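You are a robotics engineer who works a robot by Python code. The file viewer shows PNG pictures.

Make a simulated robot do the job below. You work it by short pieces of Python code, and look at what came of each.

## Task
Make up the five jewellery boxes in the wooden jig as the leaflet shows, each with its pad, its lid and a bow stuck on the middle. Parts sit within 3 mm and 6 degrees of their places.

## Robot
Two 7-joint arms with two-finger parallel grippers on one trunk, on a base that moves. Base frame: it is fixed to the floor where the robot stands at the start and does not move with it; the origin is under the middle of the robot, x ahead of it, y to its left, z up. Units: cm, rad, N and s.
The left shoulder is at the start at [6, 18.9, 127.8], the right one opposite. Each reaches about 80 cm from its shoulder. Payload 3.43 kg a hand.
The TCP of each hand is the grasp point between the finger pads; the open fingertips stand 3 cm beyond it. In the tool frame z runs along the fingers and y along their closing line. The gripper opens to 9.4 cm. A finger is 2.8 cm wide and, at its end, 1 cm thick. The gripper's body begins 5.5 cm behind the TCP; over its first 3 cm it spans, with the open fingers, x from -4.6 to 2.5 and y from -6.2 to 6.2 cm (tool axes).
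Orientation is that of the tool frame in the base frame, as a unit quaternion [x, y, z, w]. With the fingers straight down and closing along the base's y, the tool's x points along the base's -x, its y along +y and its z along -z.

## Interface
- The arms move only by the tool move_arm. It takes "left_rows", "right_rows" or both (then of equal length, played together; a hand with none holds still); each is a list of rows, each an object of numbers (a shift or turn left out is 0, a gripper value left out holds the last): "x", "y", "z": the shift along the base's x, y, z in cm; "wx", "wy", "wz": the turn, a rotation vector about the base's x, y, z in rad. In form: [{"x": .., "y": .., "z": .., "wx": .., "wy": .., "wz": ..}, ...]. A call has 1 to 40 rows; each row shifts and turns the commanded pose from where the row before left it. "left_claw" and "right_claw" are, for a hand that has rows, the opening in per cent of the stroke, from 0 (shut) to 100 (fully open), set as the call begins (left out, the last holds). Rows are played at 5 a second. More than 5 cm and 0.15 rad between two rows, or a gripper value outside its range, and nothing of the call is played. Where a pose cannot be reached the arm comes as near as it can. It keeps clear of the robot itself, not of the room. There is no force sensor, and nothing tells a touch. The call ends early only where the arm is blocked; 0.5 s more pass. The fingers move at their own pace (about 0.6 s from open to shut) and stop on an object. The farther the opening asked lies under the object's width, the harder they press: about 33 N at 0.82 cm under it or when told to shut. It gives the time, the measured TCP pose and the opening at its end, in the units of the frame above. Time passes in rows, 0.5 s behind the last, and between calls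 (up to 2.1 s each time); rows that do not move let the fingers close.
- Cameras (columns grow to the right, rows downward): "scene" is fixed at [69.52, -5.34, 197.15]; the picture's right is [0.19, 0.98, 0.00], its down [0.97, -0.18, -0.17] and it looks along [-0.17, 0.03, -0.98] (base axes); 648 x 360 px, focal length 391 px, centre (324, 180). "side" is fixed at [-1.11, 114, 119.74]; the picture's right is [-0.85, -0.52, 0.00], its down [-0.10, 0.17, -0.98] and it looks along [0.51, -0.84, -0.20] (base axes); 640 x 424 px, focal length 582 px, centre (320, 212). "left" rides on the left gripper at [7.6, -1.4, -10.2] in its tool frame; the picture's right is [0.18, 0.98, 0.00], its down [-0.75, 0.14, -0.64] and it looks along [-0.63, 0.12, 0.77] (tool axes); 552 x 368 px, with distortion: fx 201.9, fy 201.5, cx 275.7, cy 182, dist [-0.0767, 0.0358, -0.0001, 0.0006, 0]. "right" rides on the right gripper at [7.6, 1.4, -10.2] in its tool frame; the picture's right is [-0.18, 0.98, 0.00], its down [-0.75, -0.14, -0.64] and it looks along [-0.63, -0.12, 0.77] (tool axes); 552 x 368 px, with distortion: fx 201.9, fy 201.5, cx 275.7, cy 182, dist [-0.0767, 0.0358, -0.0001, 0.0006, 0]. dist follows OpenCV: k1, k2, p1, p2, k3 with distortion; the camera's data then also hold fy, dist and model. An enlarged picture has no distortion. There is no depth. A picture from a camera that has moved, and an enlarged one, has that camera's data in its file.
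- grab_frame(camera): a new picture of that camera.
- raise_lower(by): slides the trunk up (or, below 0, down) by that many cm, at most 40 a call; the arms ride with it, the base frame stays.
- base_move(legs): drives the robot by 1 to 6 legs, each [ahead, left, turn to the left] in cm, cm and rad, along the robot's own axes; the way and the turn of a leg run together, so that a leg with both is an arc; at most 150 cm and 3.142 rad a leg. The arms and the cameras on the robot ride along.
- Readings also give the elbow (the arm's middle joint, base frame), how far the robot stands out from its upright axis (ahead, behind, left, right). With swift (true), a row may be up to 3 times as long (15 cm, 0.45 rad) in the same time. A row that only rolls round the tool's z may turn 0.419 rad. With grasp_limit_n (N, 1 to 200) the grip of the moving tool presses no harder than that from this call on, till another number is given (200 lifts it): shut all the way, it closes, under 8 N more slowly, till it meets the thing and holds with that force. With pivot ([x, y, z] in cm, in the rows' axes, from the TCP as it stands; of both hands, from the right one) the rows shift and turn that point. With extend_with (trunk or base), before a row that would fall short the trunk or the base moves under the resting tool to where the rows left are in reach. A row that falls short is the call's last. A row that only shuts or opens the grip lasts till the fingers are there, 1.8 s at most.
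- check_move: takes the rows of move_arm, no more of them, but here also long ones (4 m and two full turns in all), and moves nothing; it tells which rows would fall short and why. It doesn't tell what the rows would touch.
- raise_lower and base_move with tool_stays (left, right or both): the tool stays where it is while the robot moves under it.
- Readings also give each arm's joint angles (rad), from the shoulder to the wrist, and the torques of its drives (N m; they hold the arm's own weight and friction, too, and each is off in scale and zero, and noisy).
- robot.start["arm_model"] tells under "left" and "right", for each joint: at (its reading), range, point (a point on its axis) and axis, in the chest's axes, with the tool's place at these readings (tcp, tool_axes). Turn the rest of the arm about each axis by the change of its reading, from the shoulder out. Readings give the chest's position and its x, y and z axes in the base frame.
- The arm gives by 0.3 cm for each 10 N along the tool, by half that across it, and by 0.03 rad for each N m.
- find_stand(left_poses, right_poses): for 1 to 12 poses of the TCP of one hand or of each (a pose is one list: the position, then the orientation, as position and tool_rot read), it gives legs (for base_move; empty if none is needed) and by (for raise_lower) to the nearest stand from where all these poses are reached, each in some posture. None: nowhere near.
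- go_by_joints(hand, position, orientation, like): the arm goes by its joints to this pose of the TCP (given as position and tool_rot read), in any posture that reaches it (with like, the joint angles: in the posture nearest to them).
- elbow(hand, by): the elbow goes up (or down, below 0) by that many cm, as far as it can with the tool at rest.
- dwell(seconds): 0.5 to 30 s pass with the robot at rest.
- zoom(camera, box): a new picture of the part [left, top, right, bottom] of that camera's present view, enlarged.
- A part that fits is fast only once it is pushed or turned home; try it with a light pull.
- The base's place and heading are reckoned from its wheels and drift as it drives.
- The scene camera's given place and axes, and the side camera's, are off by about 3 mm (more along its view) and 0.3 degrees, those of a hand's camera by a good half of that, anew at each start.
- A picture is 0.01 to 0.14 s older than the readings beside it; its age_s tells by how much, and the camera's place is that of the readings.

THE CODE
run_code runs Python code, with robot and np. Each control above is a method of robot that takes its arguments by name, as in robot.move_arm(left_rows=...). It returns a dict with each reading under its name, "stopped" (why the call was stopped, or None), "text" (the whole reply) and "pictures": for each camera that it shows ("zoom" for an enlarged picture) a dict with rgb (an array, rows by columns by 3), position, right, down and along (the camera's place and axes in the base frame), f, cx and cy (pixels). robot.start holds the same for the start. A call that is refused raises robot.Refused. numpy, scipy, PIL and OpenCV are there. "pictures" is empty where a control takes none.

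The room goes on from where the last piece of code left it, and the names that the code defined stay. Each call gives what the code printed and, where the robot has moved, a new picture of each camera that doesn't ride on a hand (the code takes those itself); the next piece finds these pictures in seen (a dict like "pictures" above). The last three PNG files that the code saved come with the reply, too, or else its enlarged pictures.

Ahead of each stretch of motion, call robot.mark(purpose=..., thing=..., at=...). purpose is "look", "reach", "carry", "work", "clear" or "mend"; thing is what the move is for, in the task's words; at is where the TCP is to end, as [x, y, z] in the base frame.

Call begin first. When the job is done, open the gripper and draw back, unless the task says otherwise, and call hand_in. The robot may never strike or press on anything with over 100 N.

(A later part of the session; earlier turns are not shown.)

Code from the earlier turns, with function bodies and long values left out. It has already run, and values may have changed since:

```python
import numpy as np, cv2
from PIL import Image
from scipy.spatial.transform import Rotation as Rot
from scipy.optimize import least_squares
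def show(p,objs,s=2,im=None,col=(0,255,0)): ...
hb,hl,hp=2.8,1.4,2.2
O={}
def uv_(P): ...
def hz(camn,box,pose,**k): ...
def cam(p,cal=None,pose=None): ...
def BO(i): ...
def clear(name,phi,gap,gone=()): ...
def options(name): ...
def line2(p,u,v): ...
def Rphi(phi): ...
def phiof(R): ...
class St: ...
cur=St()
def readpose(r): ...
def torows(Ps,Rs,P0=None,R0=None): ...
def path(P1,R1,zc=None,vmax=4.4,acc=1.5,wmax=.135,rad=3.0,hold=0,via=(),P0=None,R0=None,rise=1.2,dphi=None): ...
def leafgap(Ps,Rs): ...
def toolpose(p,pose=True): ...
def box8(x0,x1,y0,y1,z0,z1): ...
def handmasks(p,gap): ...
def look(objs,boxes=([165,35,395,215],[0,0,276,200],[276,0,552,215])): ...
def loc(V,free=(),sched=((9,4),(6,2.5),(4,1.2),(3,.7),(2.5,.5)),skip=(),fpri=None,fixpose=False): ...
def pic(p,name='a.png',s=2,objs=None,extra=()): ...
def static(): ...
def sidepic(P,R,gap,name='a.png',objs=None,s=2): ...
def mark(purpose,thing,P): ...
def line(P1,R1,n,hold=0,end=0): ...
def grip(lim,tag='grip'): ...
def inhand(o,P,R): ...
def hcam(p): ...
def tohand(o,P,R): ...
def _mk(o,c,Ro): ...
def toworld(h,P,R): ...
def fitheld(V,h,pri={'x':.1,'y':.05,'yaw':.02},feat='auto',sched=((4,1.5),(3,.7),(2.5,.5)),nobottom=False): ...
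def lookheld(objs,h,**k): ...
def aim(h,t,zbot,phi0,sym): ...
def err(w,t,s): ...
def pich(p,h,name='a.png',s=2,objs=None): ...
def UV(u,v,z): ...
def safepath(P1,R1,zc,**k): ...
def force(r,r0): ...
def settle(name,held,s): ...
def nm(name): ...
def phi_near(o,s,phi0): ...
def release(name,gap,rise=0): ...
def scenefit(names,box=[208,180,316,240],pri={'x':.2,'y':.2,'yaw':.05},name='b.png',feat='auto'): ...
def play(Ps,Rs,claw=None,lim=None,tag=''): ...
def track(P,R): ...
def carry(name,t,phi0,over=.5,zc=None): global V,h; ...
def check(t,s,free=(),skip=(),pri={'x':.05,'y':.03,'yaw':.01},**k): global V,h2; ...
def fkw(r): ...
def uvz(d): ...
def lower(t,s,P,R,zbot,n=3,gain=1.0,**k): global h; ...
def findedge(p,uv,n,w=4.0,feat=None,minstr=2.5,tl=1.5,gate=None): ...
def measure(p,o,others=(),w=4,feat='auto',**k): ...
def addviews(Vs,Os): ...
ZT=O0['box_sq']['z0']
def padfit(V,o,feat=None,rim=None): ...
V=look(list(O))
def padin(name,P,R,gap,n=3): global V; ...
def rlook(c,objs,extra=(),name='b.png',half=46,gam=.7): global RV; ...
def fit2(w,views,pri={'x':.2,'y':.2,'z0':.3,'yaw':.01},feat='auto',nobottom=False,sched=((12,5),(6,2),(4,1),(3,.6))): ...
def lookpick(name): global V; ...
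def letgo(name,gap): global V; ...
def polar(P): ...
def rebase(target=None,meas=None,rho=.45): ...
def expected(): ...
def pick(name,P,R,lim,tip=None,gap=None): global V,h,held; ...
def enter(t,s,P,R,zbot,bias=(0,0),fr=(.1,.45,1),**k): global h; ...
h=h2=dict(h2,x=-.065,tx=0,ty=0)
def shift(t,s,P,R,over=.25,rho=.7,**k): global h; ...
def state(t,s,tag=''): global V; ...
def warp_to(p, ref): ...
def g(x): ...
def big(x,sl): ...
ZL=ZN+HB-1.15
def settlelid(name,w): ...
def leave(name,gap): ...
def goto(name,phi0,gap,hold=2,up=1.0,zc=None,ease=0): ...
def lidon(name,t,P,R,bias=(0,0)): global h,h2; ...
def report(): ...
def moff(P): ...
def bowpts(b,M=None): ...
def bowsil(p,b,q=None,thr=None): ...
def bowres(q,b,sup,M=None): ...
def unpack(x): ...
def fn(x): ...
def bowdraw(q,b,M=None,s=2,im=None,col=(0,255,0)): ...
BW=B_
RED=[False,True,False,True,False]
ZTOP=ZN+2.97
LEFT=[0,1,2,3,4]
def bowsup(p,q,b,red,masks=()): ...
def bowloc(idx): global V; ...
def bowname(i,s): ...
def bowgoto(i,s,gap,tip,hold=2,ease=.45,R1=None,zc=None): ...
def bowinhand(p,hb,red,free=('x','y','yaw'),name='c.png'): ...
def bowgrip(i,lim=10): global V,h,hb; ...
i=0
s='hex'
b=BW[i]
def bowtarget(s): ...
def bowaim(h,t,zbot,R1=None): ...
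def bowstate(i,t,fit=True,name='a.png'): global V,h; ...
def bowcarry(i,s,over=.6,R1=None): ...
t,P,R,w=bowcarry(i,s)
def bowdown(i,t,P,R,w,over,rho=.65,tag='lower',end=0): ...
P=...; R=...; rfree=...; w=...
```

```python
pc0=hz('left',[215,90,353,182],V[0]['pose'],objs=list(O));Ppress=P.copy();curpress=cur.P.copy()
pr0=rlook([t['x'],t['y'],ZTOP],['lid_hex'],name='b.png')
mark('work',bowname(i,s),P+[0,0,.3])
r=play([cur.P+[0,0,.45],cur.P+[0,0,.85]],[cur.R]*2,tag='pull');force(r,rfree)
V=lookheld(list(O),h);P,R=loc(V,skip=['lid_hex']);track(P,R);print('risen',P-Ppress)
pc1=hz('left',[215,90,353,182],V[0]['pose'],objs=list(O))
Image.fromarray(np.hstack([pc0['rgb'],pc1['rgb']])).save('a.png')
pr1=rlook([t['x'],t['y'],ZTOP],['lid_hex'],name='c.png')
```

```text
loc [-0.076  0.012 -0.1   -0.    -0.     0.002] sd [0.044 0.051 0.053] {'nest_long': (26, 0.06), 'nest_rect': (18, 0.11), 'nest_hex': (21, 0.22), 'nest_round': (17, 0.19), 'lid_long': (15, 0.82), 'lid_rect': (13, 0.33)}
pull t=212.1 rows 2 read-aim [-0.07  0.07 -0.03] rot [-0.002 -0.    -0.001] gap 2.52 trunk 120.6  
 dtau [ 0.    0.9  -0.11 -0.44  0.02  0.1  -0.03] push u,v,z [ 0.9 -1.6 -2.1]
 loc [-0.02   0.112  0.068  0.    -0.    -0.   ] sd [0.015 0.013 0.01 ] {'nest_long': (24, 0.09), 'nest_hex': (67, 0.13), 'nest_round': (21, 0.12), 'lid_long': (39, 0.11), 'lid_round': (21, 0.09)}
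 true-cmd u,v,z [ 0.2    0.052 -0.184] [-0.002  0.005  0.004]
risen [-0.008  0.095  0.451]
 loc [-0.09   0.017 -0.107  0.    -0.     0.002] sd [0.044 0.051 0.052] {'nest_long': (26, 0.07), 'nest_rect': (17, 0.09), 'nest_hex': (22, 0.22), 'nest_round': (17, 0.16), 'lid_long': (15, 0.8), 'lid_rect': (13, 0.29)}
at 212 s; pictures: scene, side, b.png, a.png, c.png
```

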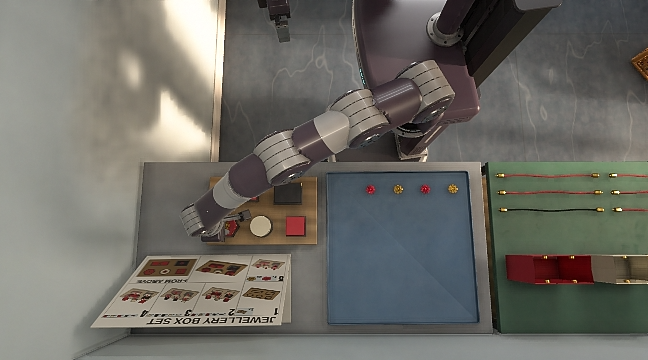

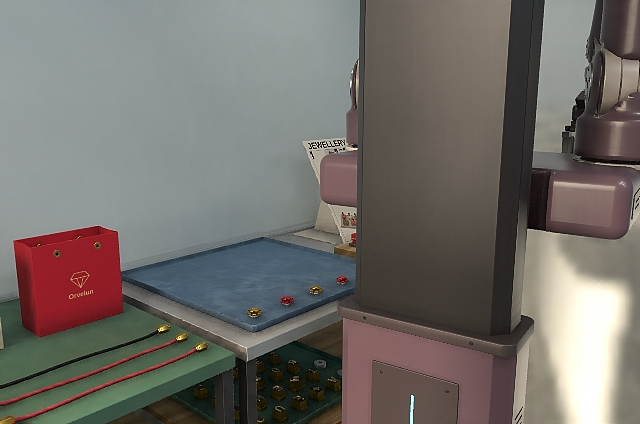

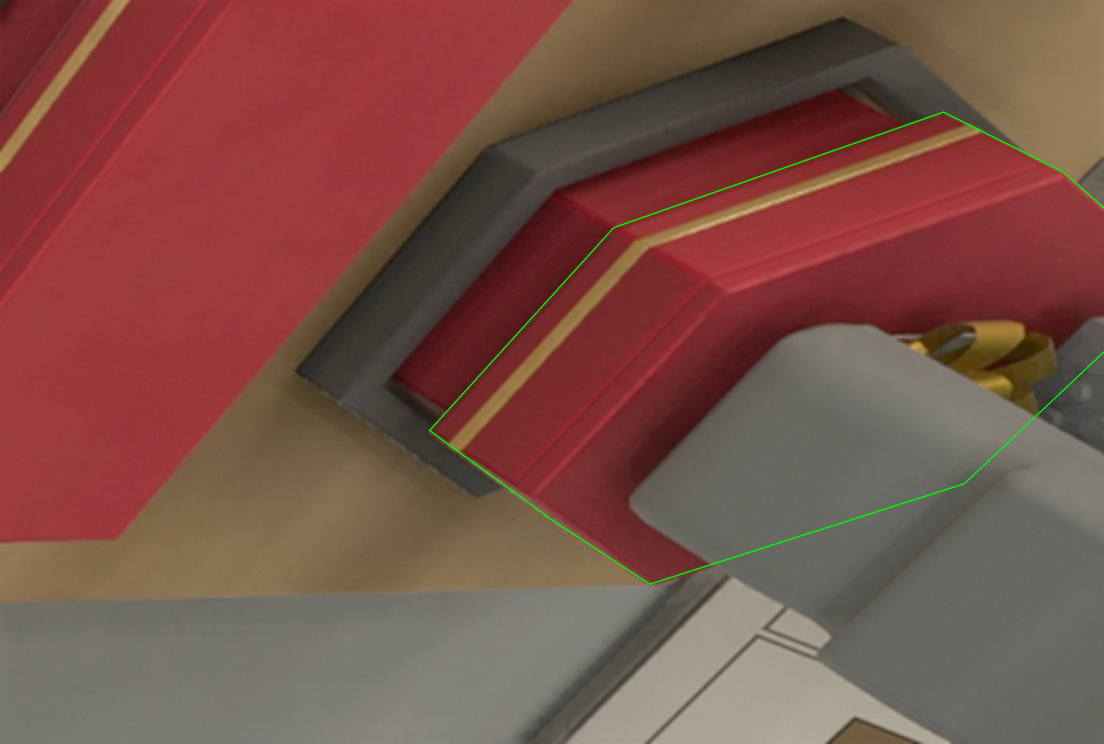

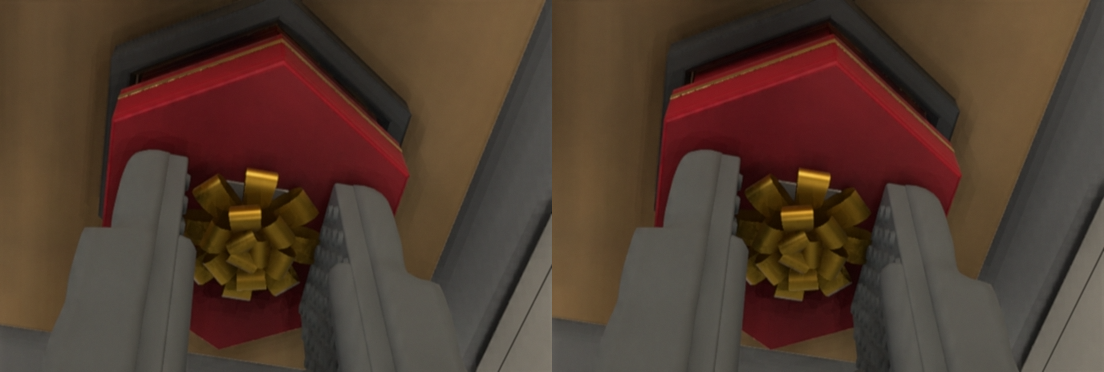

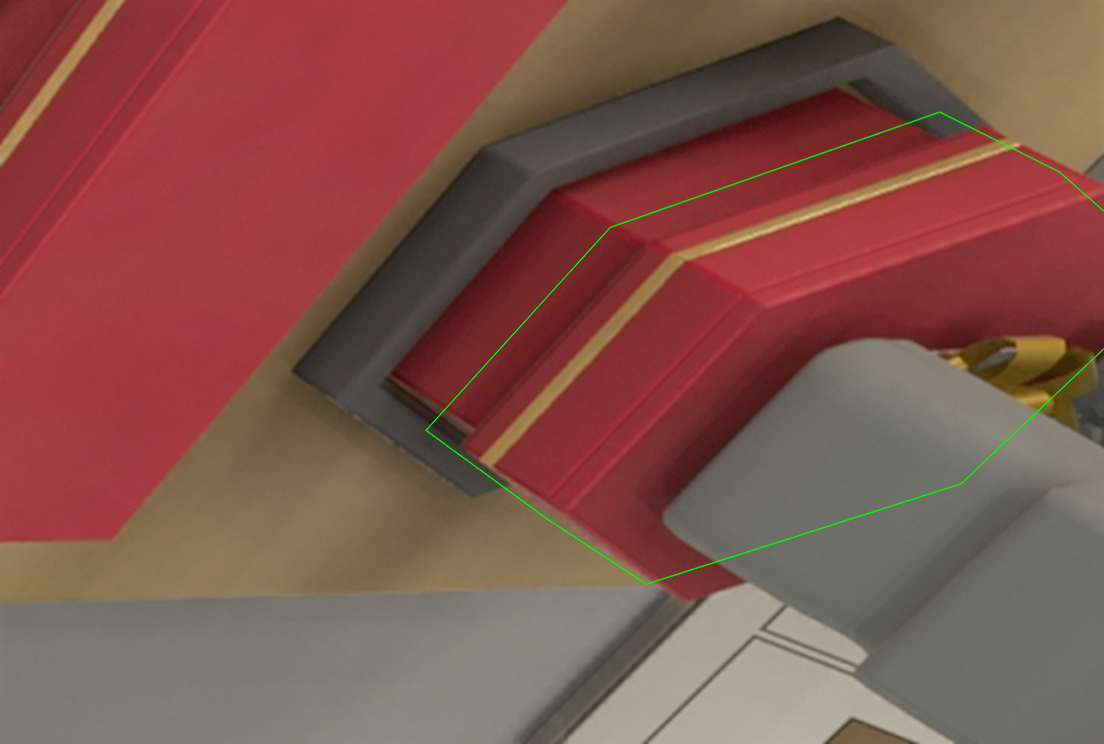

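```python
mark('work',nm('lid_hex'),Ppress)
e=np.r_[(Ppress-P)[:2]*.4,0]
r=play([cur.P+e+[0,0,-.4],cur.P+e+[0,0,-.85],cur.P+e+[0,0,-.85]],[cur.R]*3,tag='press');force(r,rfree)
P,R,w=bowstate(i,t,fit=False);print(P-Ppress)
pr1=rlook([t['x'],t['y'],ZTOP],['lid_hex'],name='c.png')
```

```text
press t=212.7 rows 3 read-aim [ 0.26 -0.08  0.35] rot [-0.006 -0.001  0.001] gap 2.52 trunk 120.7  
 dtau [-0.02  3.56  1.43  0.75  0.05  0.03  0.01] push u,v,z [ 0.9 -1.9 -6.9]
 loc [ 0.07   0.033  0.131 -0.     0.    -0.   ] sd [0.014 0.013 0.008] {'nest_long': (24, 0.15), 'nest_hex': (70, 0.21), 'nest_round': (19, 0.14), 'lid_long': (36, 0.12), 'lid_hex': (38, 1.03), 'lid_round': (17, 0.16)}
 true-cmd u,v,z [ 0.288 -0.055  0.134] [-0.003  0.005  0.004]
 bow in hand {'x': 0.064, 'y': 0.005, 'z0': -3.409, 'yaw': 1.581} n 42 res -0.004 0.005
 ERR du 0.094 dv -0.044 yaw 0.6 deg tilt -0.005 0.001 underside -0.04 over the lid
[ 0.062 -0.064 -0.08 ]
 loc [-0.12  -0.001 -0.118  0.    -0.001  0.002] sd [0.044 0.051 0.053] {'nest_long': (26, 0.09), 'nest_rect': (18, 0.1), 'nest_hex': (21, 0.23), 'nest_round': (17, 0.14), 'lid_long': (15, 0.72), 'lid_rect': (13, 0.35)}
at 213 s; pictures: scene, side, a.png, c.png
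```

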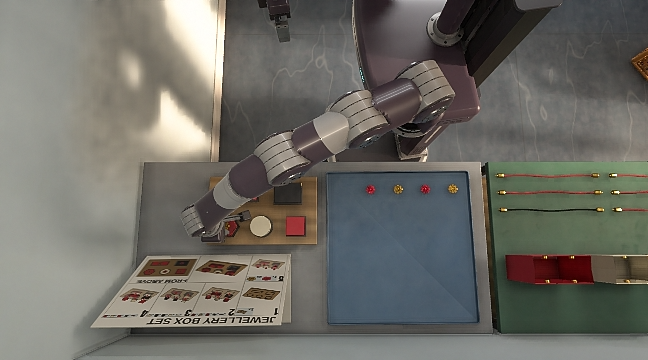

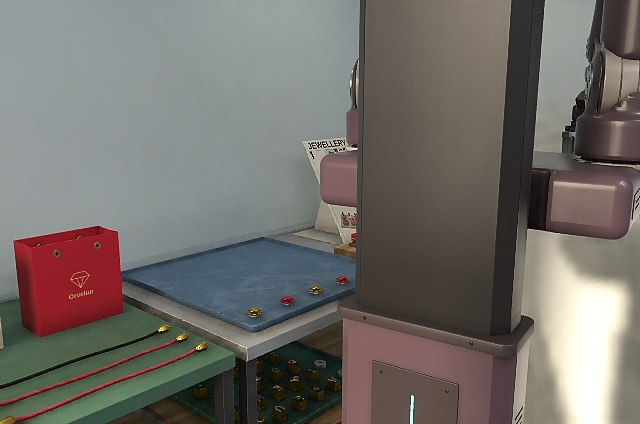

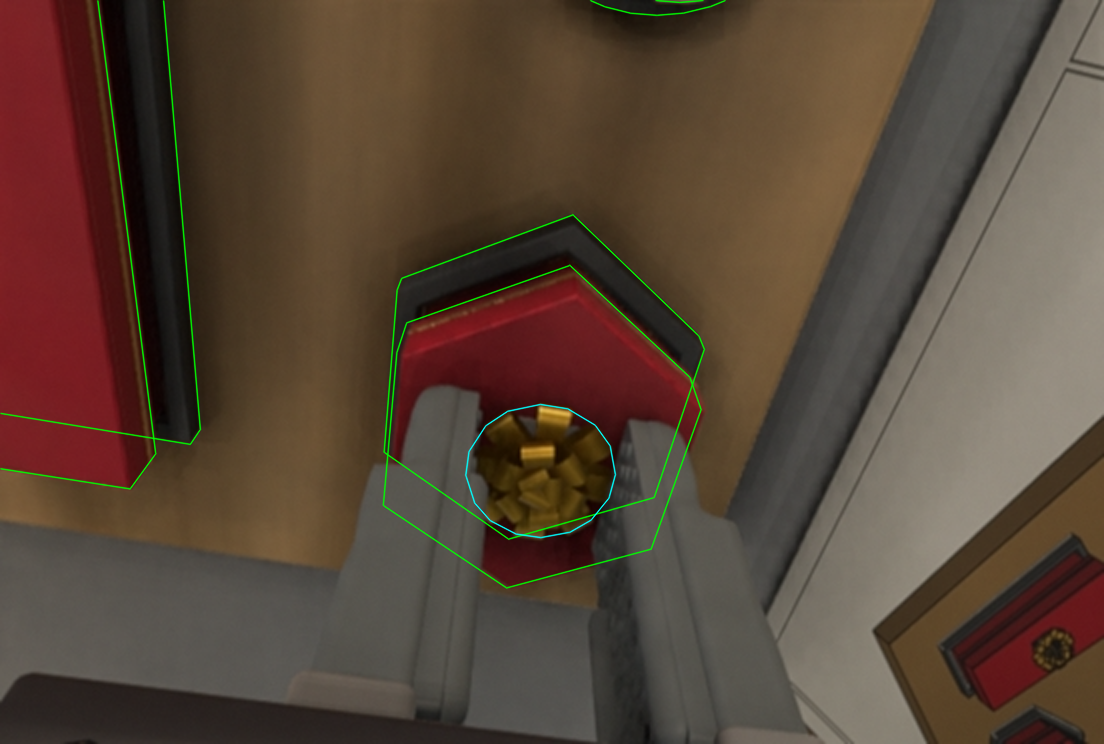

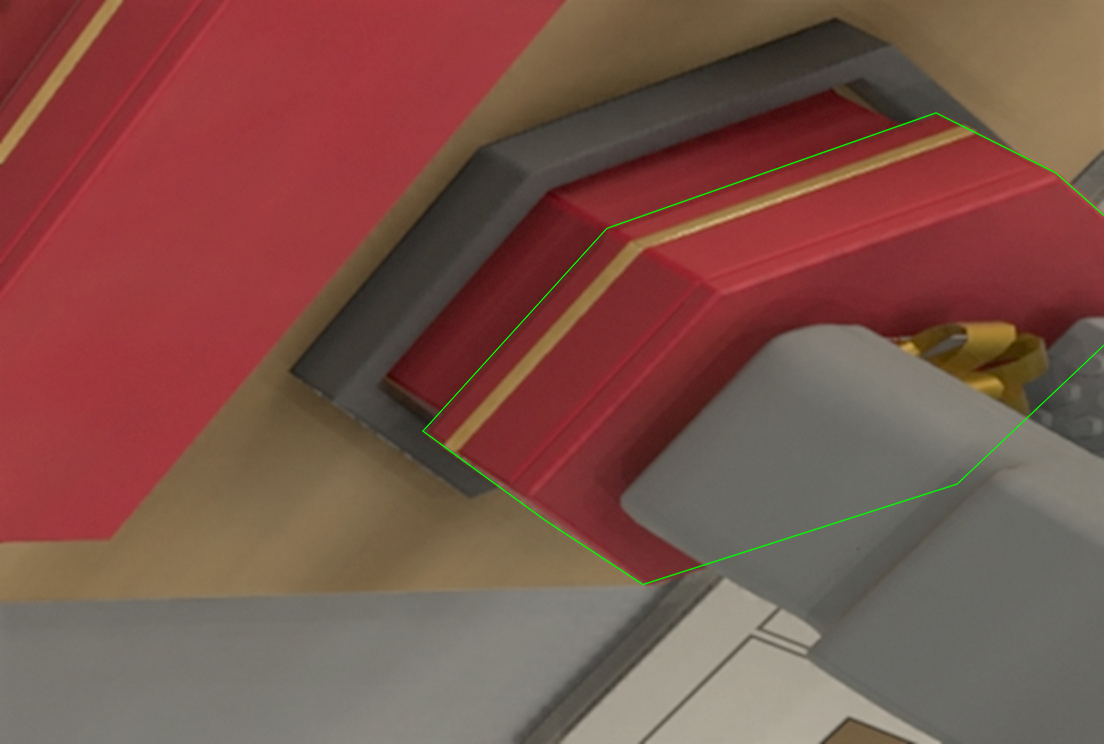

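```python
PLACED={}
def bowreport():
    p=report();q=cam(p);im=np.array(Image.open('b.png'))
    for s_,(i_,b) in PLACED.items():
        b=dict(b)
        for it in range(2):
            so=bowsup(p,q,b,RED[i_])
            if so is None: break
            sup,ok=so;ks=('x','y','yaw');b.update(zip(ks,least_squares(lambda x:bowres(q,dict(b,**dict(zip(ks,x))),sup)[ok],[b[k] for k in ks],loss='soft_l1',f_scale=.03).x))
        l,n=O['lid_'+s_],O['nest_'+s_]
        print('  bow',s_,'off lid',np.round(uv_([b['x']-l['x'],b['y']-l['y']]),2),'off nest',np.round(uv_([b['x']-n['x'],b['y']-n['y']]),2),'yaw %.1f'%np.degrees(b['yaw']-BW[2]['yaw']),'res %.3f'%bowres(q,b,sup)[ok].std())
        bowdraw(q,b,im=im,col=(0,255,255))
    Image.fromarray(im).save('b.png');return p
PLACED[s]=(i,dict(x=w['x'],y=w['y'],yaw=BW[2]['yaw'],z0=ZTOP))
i=1;s='round'
r=bowgoto(i,s,4.4,.35,hold=2);P,R=bowloc([1,2]);print('tips over floor',P[2]-3-ZT);ps=bowreport();sidepic(P,R,4.4,'c.png')
```

```text
leaflet gap 5.4
hover bow1 t=216.5 rows 17 read-aim [ 0.04 -0.03 -0.12] rot [-0.004  0.002  0.004] gap 4.42 trunk 120.6  
 loc [ 0.115  0.122 -0.046 -0.     0.     0.   ] [(1, 61, 0.004, 0.009), (2, 38, 0.002, 0.004)]
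 true-cmd u,v,z [ 0.187 -0.007 -0.155] [-0.003  0.006  0.007]
 at-aim [ 0.04  -0.033 -0.045]
tips over floor 0.3050131986478988
  lid_long off nest u,v [-0.063 -0.141] yaw -0.01 res 0.03 n 26
  lid_rect off nest u,v [0.003 0.159] yaw -0.14 res 0.06 n 14
  lid_hex off nest u,v [ 0.054 -0.107] yaw -0.11 res 0.04 n 28
  lid_round off nest u,v [ 0.022 -0.044] yaw 0.00 res 0.08 n 26
  lid_sq off nest u,v [ 0.001 -0.143] yaw -0.02 res 0.02 n 28
  bow hex off lid [0.   0.01] off nest [ 0.05 -0.1 ] yaw 0.2 res 0.006
at 217 s; pictures: scene, side, a.png, b.png, c.png
```

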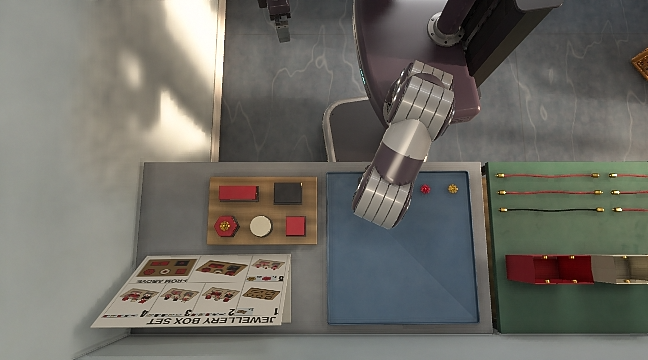

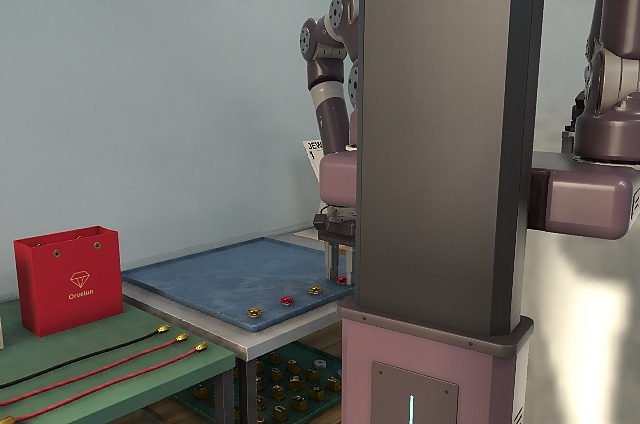

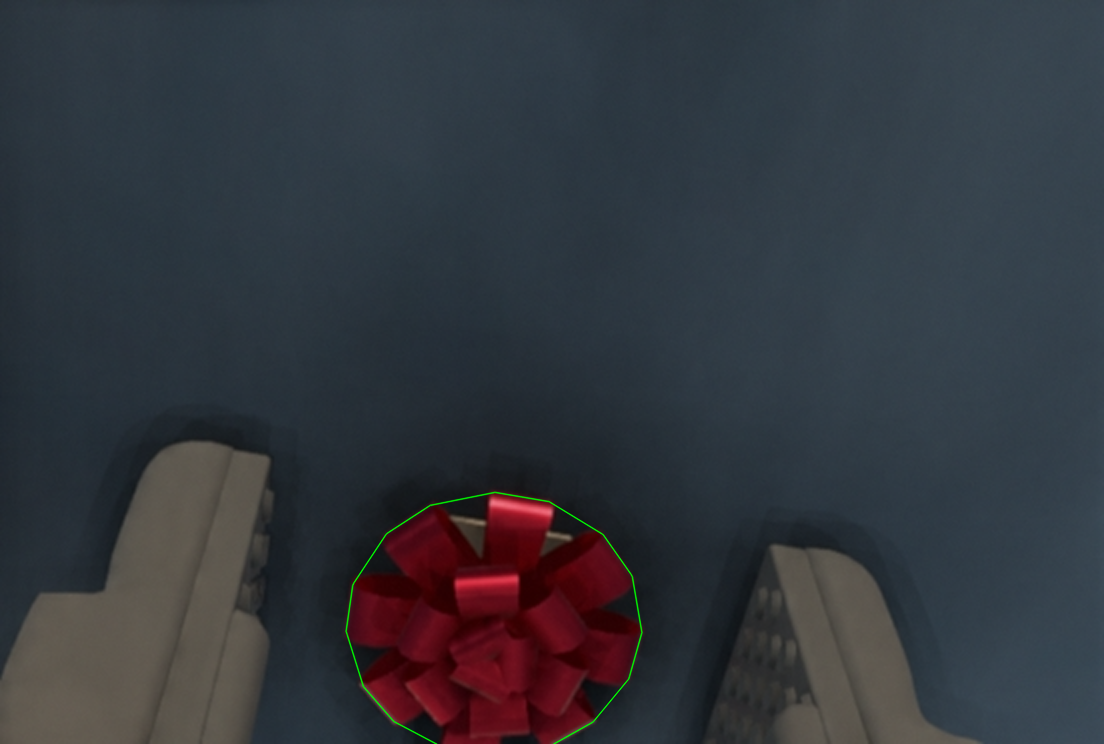

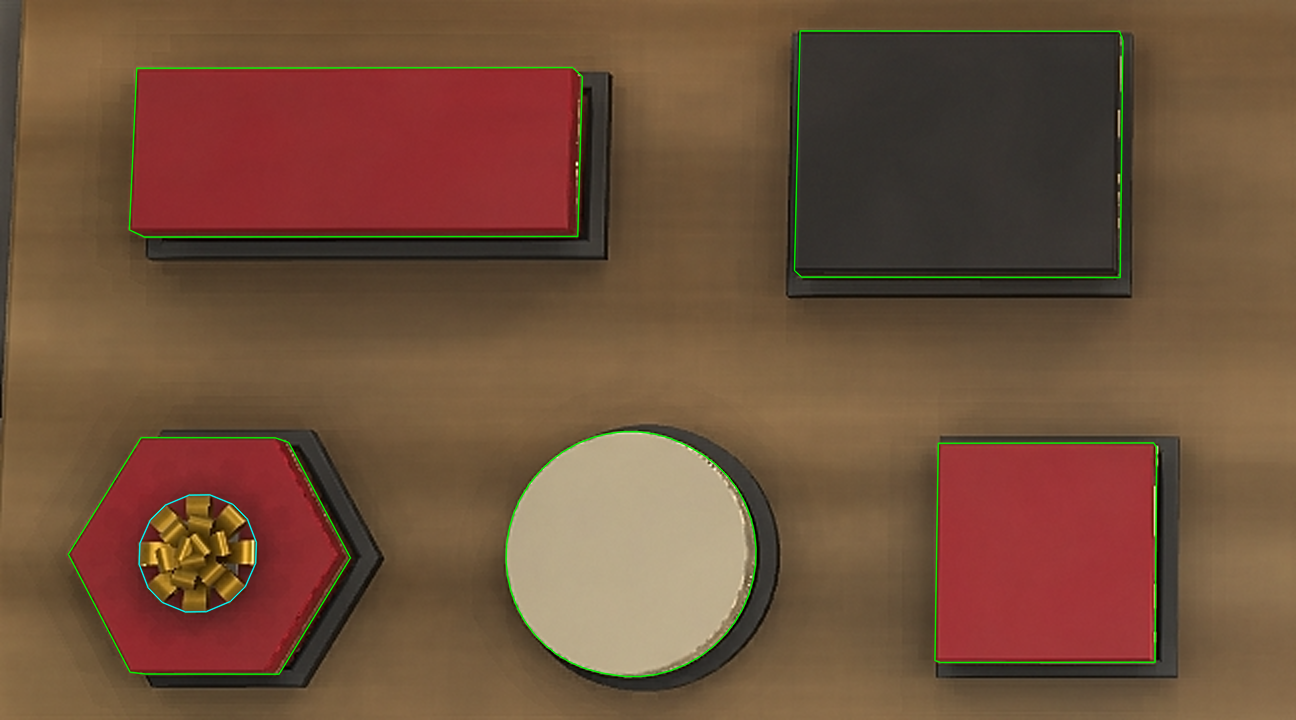

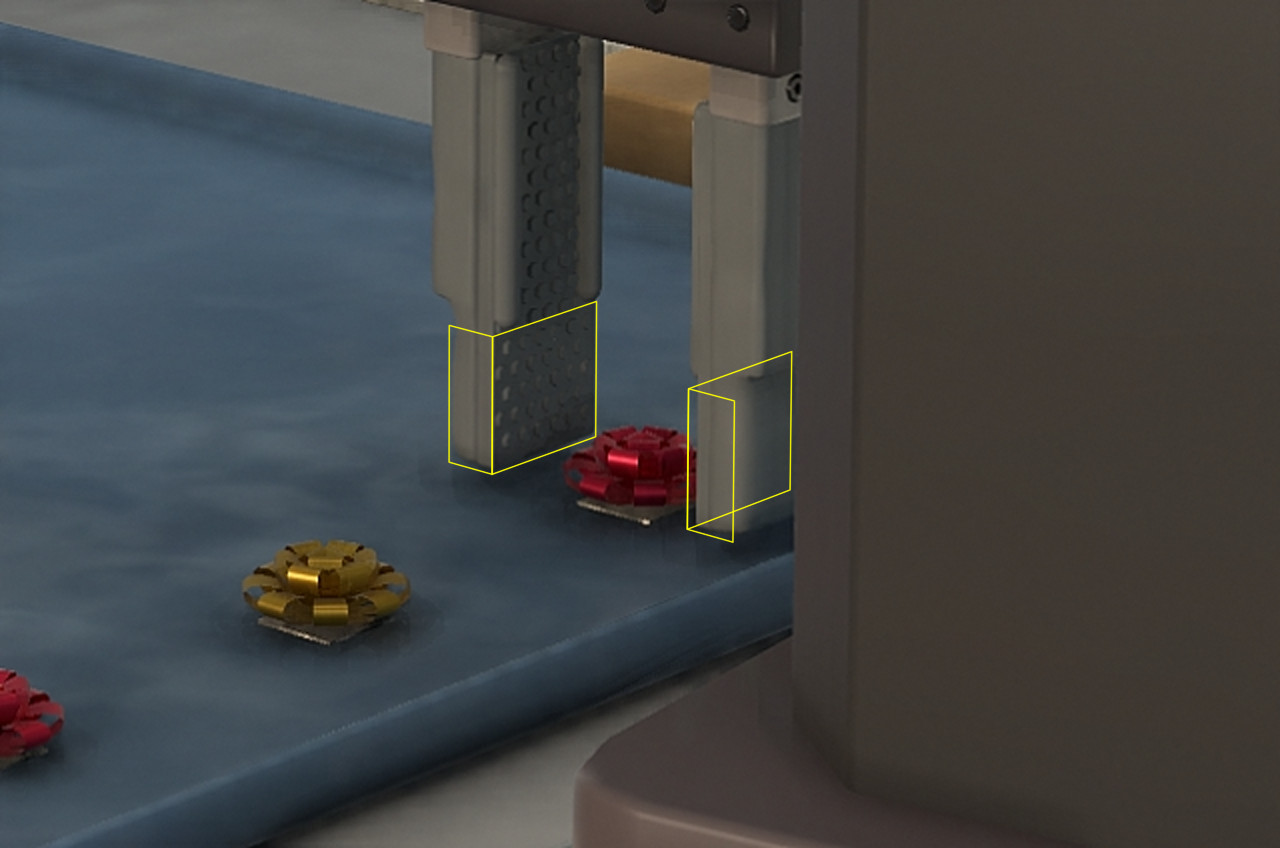

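```python
def bowgrip(i,P0,lim=10):
    global V,h,hb
    r=grip(lim);V=look([],boxes=([215,90,353,182],));P,R=toolpose(V[0]);print(' z read %.3f before %.3f'%(P[2],P0[2]));P[2]=.35*(P[2]+.05)+.65*P0[2]
    b=BW[i];h=tohand(dict(BO(i),x=b['x'],y=b['y'],yaw=b['yaw']),P,R);print(' guess',{k:round(float(h[k]),3) for k in ('x','y','z0','yaw','tx','ty')})
    assert 2.3<r['left_finger_gap']<2.8
    hb=bowinhand(V[0],h,RED[i]);h.update({k:hb[k] for k in ('x','y','yaw')});LEFT.remove(i);return P,R
P,R=bowgrip(i,P);t,P,R,w=bowcarry(i,s)
```

```text
grip t=218.3 rows 1 read-aim [ 0.01 -0.02 -0.09] rot [ 0.003  0.003 -0.004] gap 2.50 trunk 120.6  
 z read 83.950 before 83.828
 guess {'x': 0.081, 'y': -0.059, 'z0': -3.365, 'yaw': 1.579, 'tx': 0.003, 'ty': -0.001}
 bow in hand {'x': -0.017, 'y': -0.019, 'z0': -3.365, 'yaw': 1.576} n 43 res 0.002 0.009
 leaflet gap 5.3
carry bow1 t=221.4 rows 13 read-aim [-0.03 -0.18 -0.06] rot [ 0.004  0.001 -0.004] gap 2.50 trunk 120.6  
 loc [-0.143  0.127  0.083 -0.001 -0.    -0.   ] sd [0.013 0.013 0.007] {'nest_long': (52, 0.16), 'nest_rect': (14, 0.22), 'nest_hex': (20, 0.07), 'nest_round': (60, 0.11), 'lid_rect': (25, 0.97), 'lid_round': (16, 0.38), 'nest_sq': (24, 0.06), 'lid_long': (10, 0.03), 'lid_sq': (25, 0.09)}
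 true-cmd u,v,z [ 0.103 -0.107 -0.13 ] [0.002 0.006 0.001]
 bow in hand {'x': -0.016, 'y': -0.012, 'z0': -3.365, 'yaw': 1.587} n 37 res -0.001 0.008
 ERR du -0.005 dv -0.088 yaw 0.4 deg tilt 0.001 -0.002 underside 0.58 over the lid
at 221 s; pictures: scene, side, c.png, a.png
```

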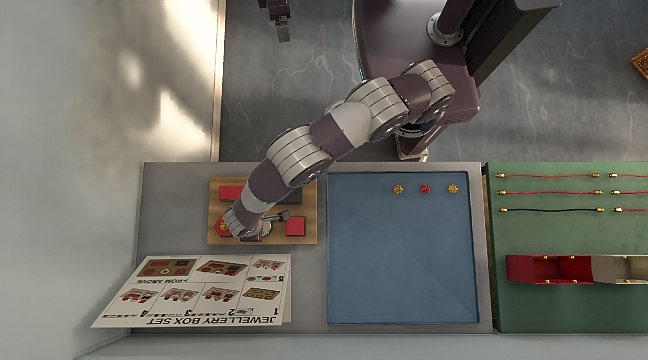

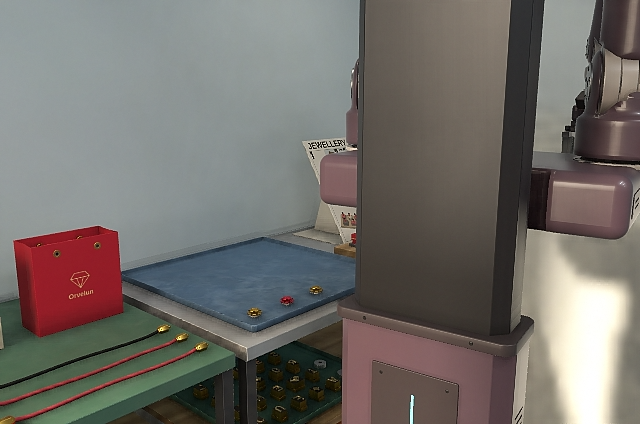

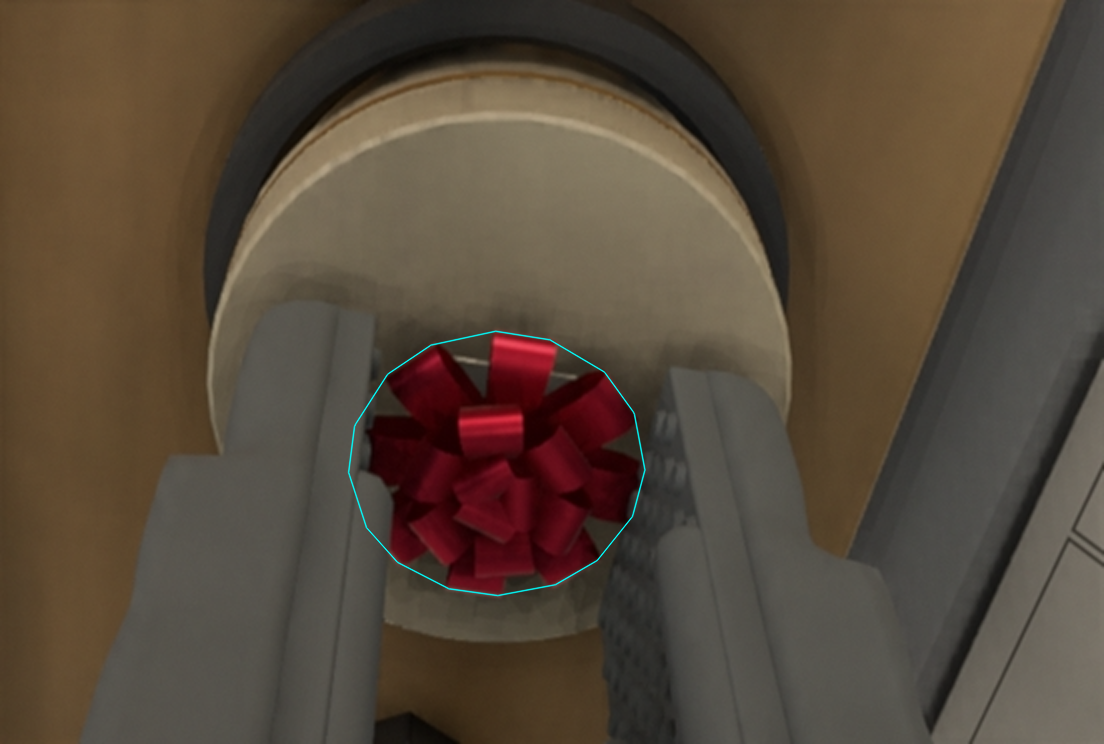

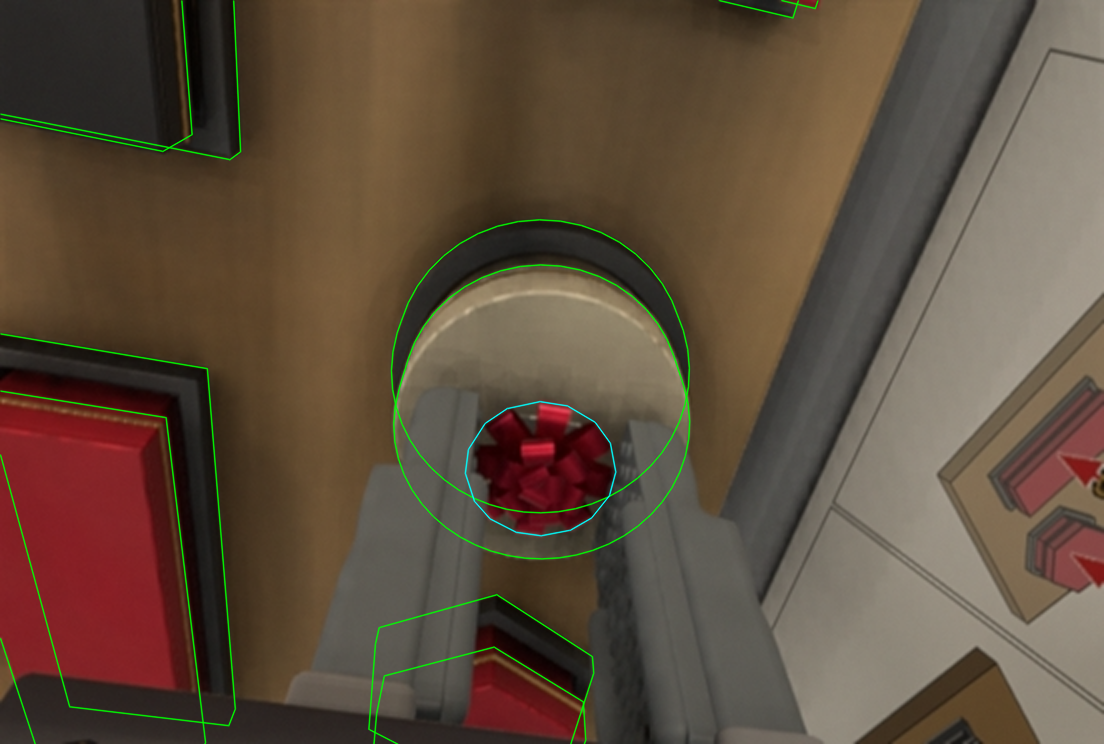

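```python
def bowpress(i,s,t,P,R,w):
    global rfree,Ppress,pc0
    rfree=cur.r;mark('work',bowname(i,s),P+[0,0,ZTOP-w['z0']]);r=bowdown(i,t,P,R,w,-.42,rho=.6,tag='press',end=2);F=force(r,rfree);P,R,w=bowstate(i,t,fit=False)
    pc0=hz('left',[215,90,353,182],V[0]['pose'],objs=list(O));Ppress=(P.copy(),R);return P,R,w,F
def bowpull(i,s,P,R,w):
    global V,pc1
    d=P[2]-cur.P[2];mark('work',bowname(i,s),P+[0,0,.25])
    r=play([cur.P+[0,0,d],cur.P+[0,0,d+.25]],[cur.R]*2,tag='pull');force(r,rfree)
    V=lookheld(list(O),h);P1,R1=loc(V,skip=['lid_'+s]);track(P1,R1);print('risen',np.round(P1-P,3))
    pc1=hz('left',[215,90,353,182],V[0]['pose'],objs=list(O))
    a,b=pc0['rgb'],pc1['rgb'];df=np.clip(128+2*(b.astype(int)-a.astype(int)),0,255).astype(np.uint8)
    Image.fromarray(np.vstack([np.hstack([a,b]),np.hstack([df,np.dstack([a[...,0],b[...,0],b[...,0]])])])).save('b.png');return P1,R1
P,R,w,F=bowpress(i,s,t,P,R,w)
if F[2]<-5: P1,R1=bowpull(i,s,P,R,w)
```

```text
press t=222.6 rows 6 read-aim [0.12 0.08 0.26] rot [-0.001 -0.002  0.   ] gap 2.51 trunk 120.6  
 dtau [-1.32  3.77  1.7   0.68  0.16 -0.41  0.04] push u,v,z [-0.9 -3.7 -9.5]
 loc [ 0.055  0.011  0.095 -0.001 -0.001 -0.   ] sd [0.012 0.012 0.006] {'nest_long': (50, 0.17), 'nest_rect': (14, 0.2), 'nest_sq': (27, 0.13), 'nest_hex': (22, 0.06), 'nest_round': (62, 0.19), 'lid_rect': (24, 0.95), 'lid_round': (25, 0.26), 'lid_long': (8, 0.08), 'lid_sq': (27, 0.11)}
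 true-cmd u,v,z [ 0.161 -0.021  0.243] [0.001 0.004 0.002]
 bow in hand {'x': 0.019, 'y': 0.006, 'z0': -3.365, 'yaw': 1.587} n 39 res -0.015 0.008
 ERR du 0.060 dv 0.048 yaw 0.5 deg tilt -0.000 -0.004 underside -0.05 over the lid
pull t=223.4 rows 2 read-aim [-0.05  0.03 -0.02] rot [ 0.001 -0.001  0.   ] gap 2.50 trunk 120.6  
 dtau [-0.3  -0.1  -0.21 -0.09  0.    0.08  0.02] push u,v,z [-0.5 -0.4  0.3]
 loc [-0.009  0.061  0.037 -0.001 -0.001  0.001] sd [0.013 0.013 0.007] {'nest_long': (49, 0.12), 'nest_rect': (13, 0.09), 'nest_sq': (27, 0.14), 'nest_hex': (22, 0.1), 'nest_round': (61, 0.13), 'lid_rect': (25, 1.04), 'lid_long': (9, 0.13), 'lid_sq': (27, 0.11)}
 true-cmd u,v,z [ 0.145 -0.013 -0.197] [0.    0.005 0.002]
risen [-0.013  0.011  0.182]
at 223 s; pictures: scene, side, c.png, a.png, b.png
```

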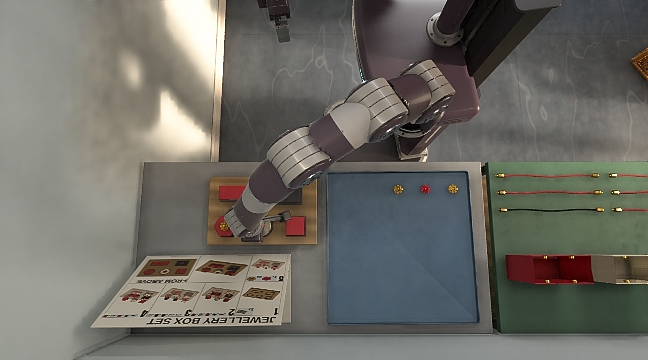

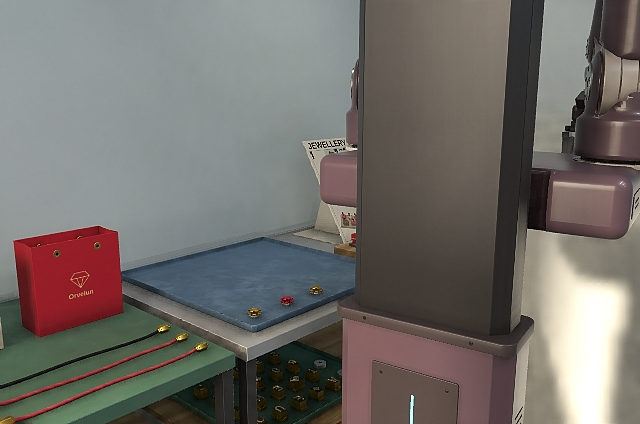

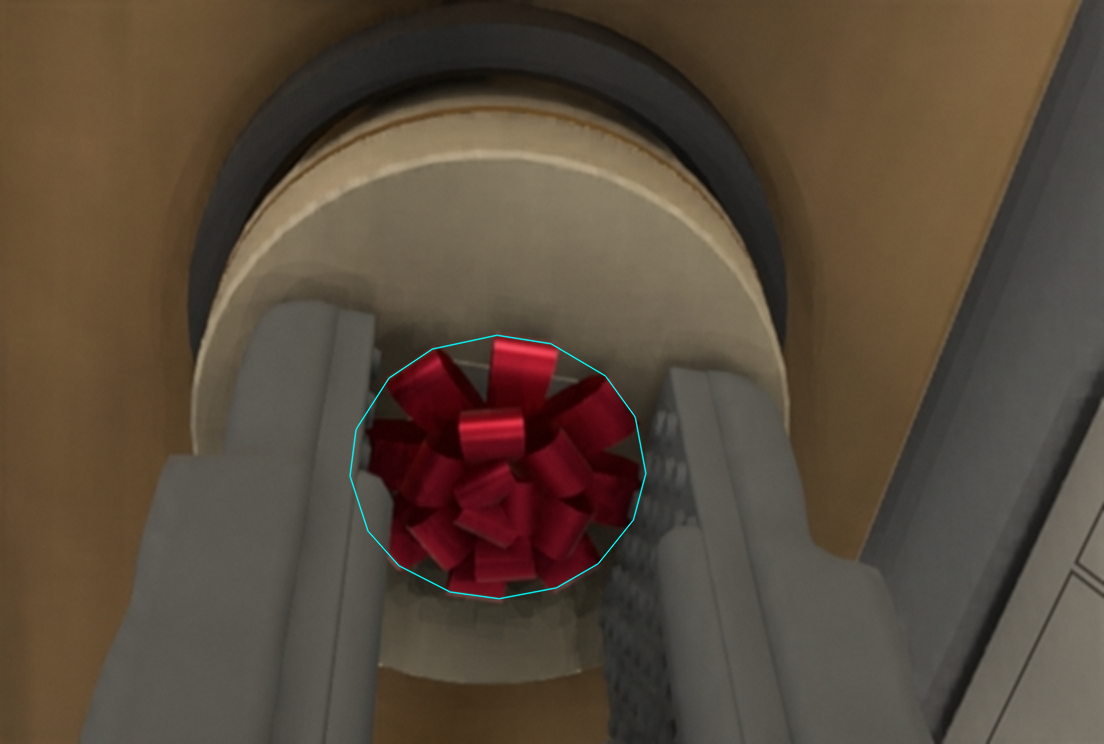

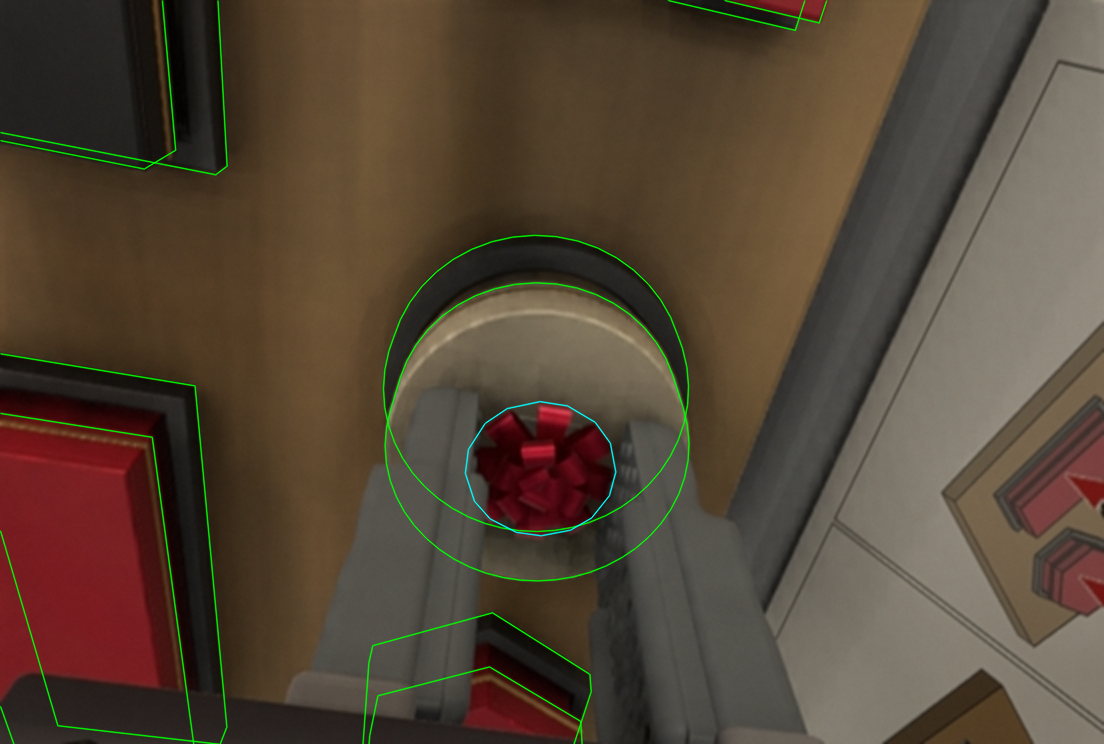

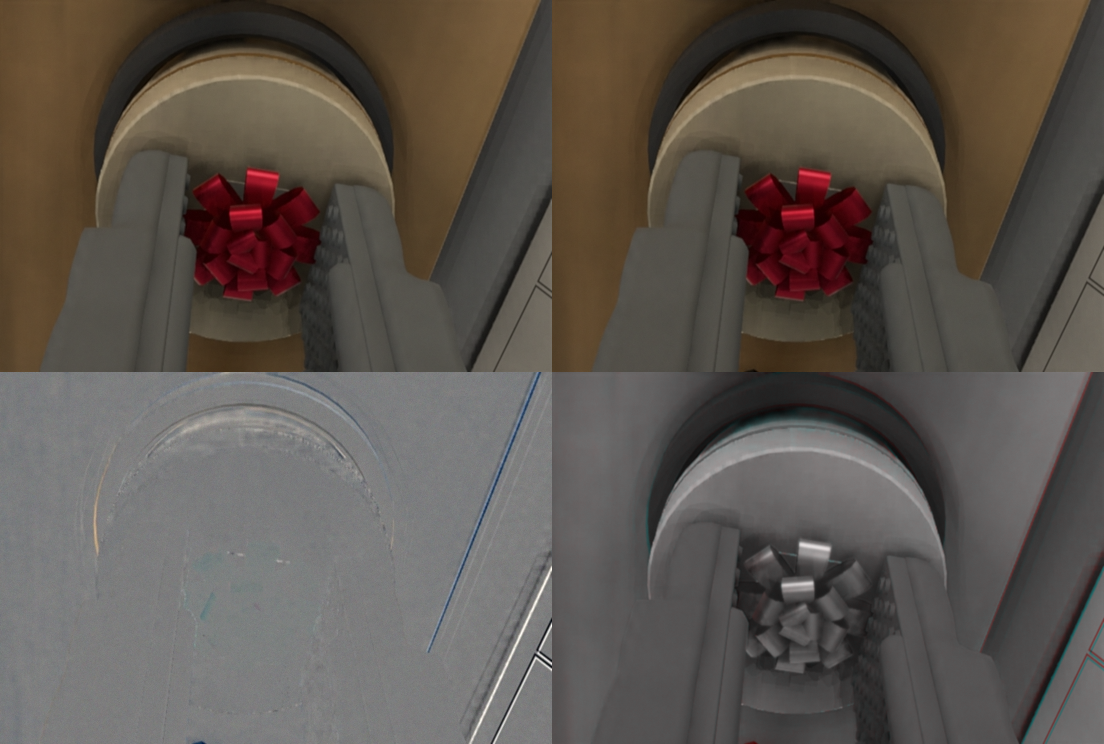

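```python
def bowhome(i,s,t,P1):
    global V
    P0=Ppress[0];l,n=O['lid_'+s],O['nest_'+s]
    e=np.r_[(P0-P1)[:2]*.5+.4*np.array([n['x']-l['x'],n['y']-l['y']]),0];dz=P0[2]-P1[2]-.4
    mark('work',nm('lid_'+s),P0)
    r=play([cur.P+e+[0,0,dz*.4],cur.P+e+[0,0,dz]],[cur.R]*2,tag='home');F=force(r,rfree)
    V=lookheld(list(O),h);P,R=loc(V,skip=['lid_'+s]);track(P,R);print(' vs first press',np.round(P-P0,3))
    w=toworld(h,P,R);PLACED[s]=(i,dict(x=w['x'],y=w['y'],yaw=BW[2]['yaw'],z0=ZTOP));return abs(P[2]-P0[2])<.1 and F[2]<-3.5
assert bowhome(i,s,t,P1)
i=2;s='long'
r=bowgoto(i,s,4.4,.35,hold=2);P,R=bowloc([2,3]);print('tips over floor',P[2]-3-ZT);ps=bowreport();sidepic(P,R,4.4,'c.png')
```

```text
home t=224.0 rows 2 read-aim [ 0.04 -0.04  0.28] rot [-0.001 -0.002  0.   ] gap 2.50 trunk 120.8  
 dtau [-1.02  4.65  2.4   0.92 -0.05  0.    0.1 ] push u,v,z [ -0.6  -2.8 -10.9]
 loc [ 0.015  0.006 -0.075 -0.001  0.     0.001] sd [0.013 0.013 0.007] {'nest_long': (50, 0.14), 'nest_rect': (14, 0.21), 'nest_sq': (27, 0.08), 'nest_hex': (22, 0.07), 'nest_round': (60, 0.16), 'lid_rect': (25, 1.01), 'lid_long': (9, 0.08), 'lid_sq': (27, 0.1)}
 true-cmd u,v,z [ 0.122 -0.055  0.2  ] [-0.001  0.005  0.002]
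 vs first press [-0.043 -0.012 -0.003]
 leaflet gap 5.0
hover bow2 t=227.8 rows 17 read-aim [-0.11  0.05 -0.12] rot [ 0.     0.    -0.003] gap 4.40 trunk 120.5  
 loc [-0.029 -0.038  0.057  0.    -0.    -0.   ] [(2, 61, 0.008, 0.009), (3, 38, 0.004, 0.006)]
 true-cmd u,v,z [ 0.058  0.001 -0.173] [-0.002  0.006  0.002]
 at-aim [-0.099 -0.04  -0.063]
tips over floor 0.2868453789412797
  lid_long off nest u,v [-0.063 -0.142] yaw 0.01 res 0.03 n 26
  lid_rect off nest u,v [0.002 0.159] yaw -0.15 res 0.05 n 14
  lid_hex off nest u,v [ 0.053 -0.107] yaw -0.08 res 0.05 n 28
  lid_round off nest u,v [-0.018 -0.073] yaw 0.00 res 0.12 n 26
  lid_sq off nest u,v [ 0.001 -0.145] yaw -0.02 res 0.03 n 28
  bow hex off lid [0.   0.01] off nest [ 0.06 -0.1 ] yaw 0.2 res 0.006
  bow round off lid [0.05 0.07] off nest [ 0.03 -0.01] yaw -0.1 res 0.008
at 228 s; pictures: scene, side, a.png, b.png, c.png
```

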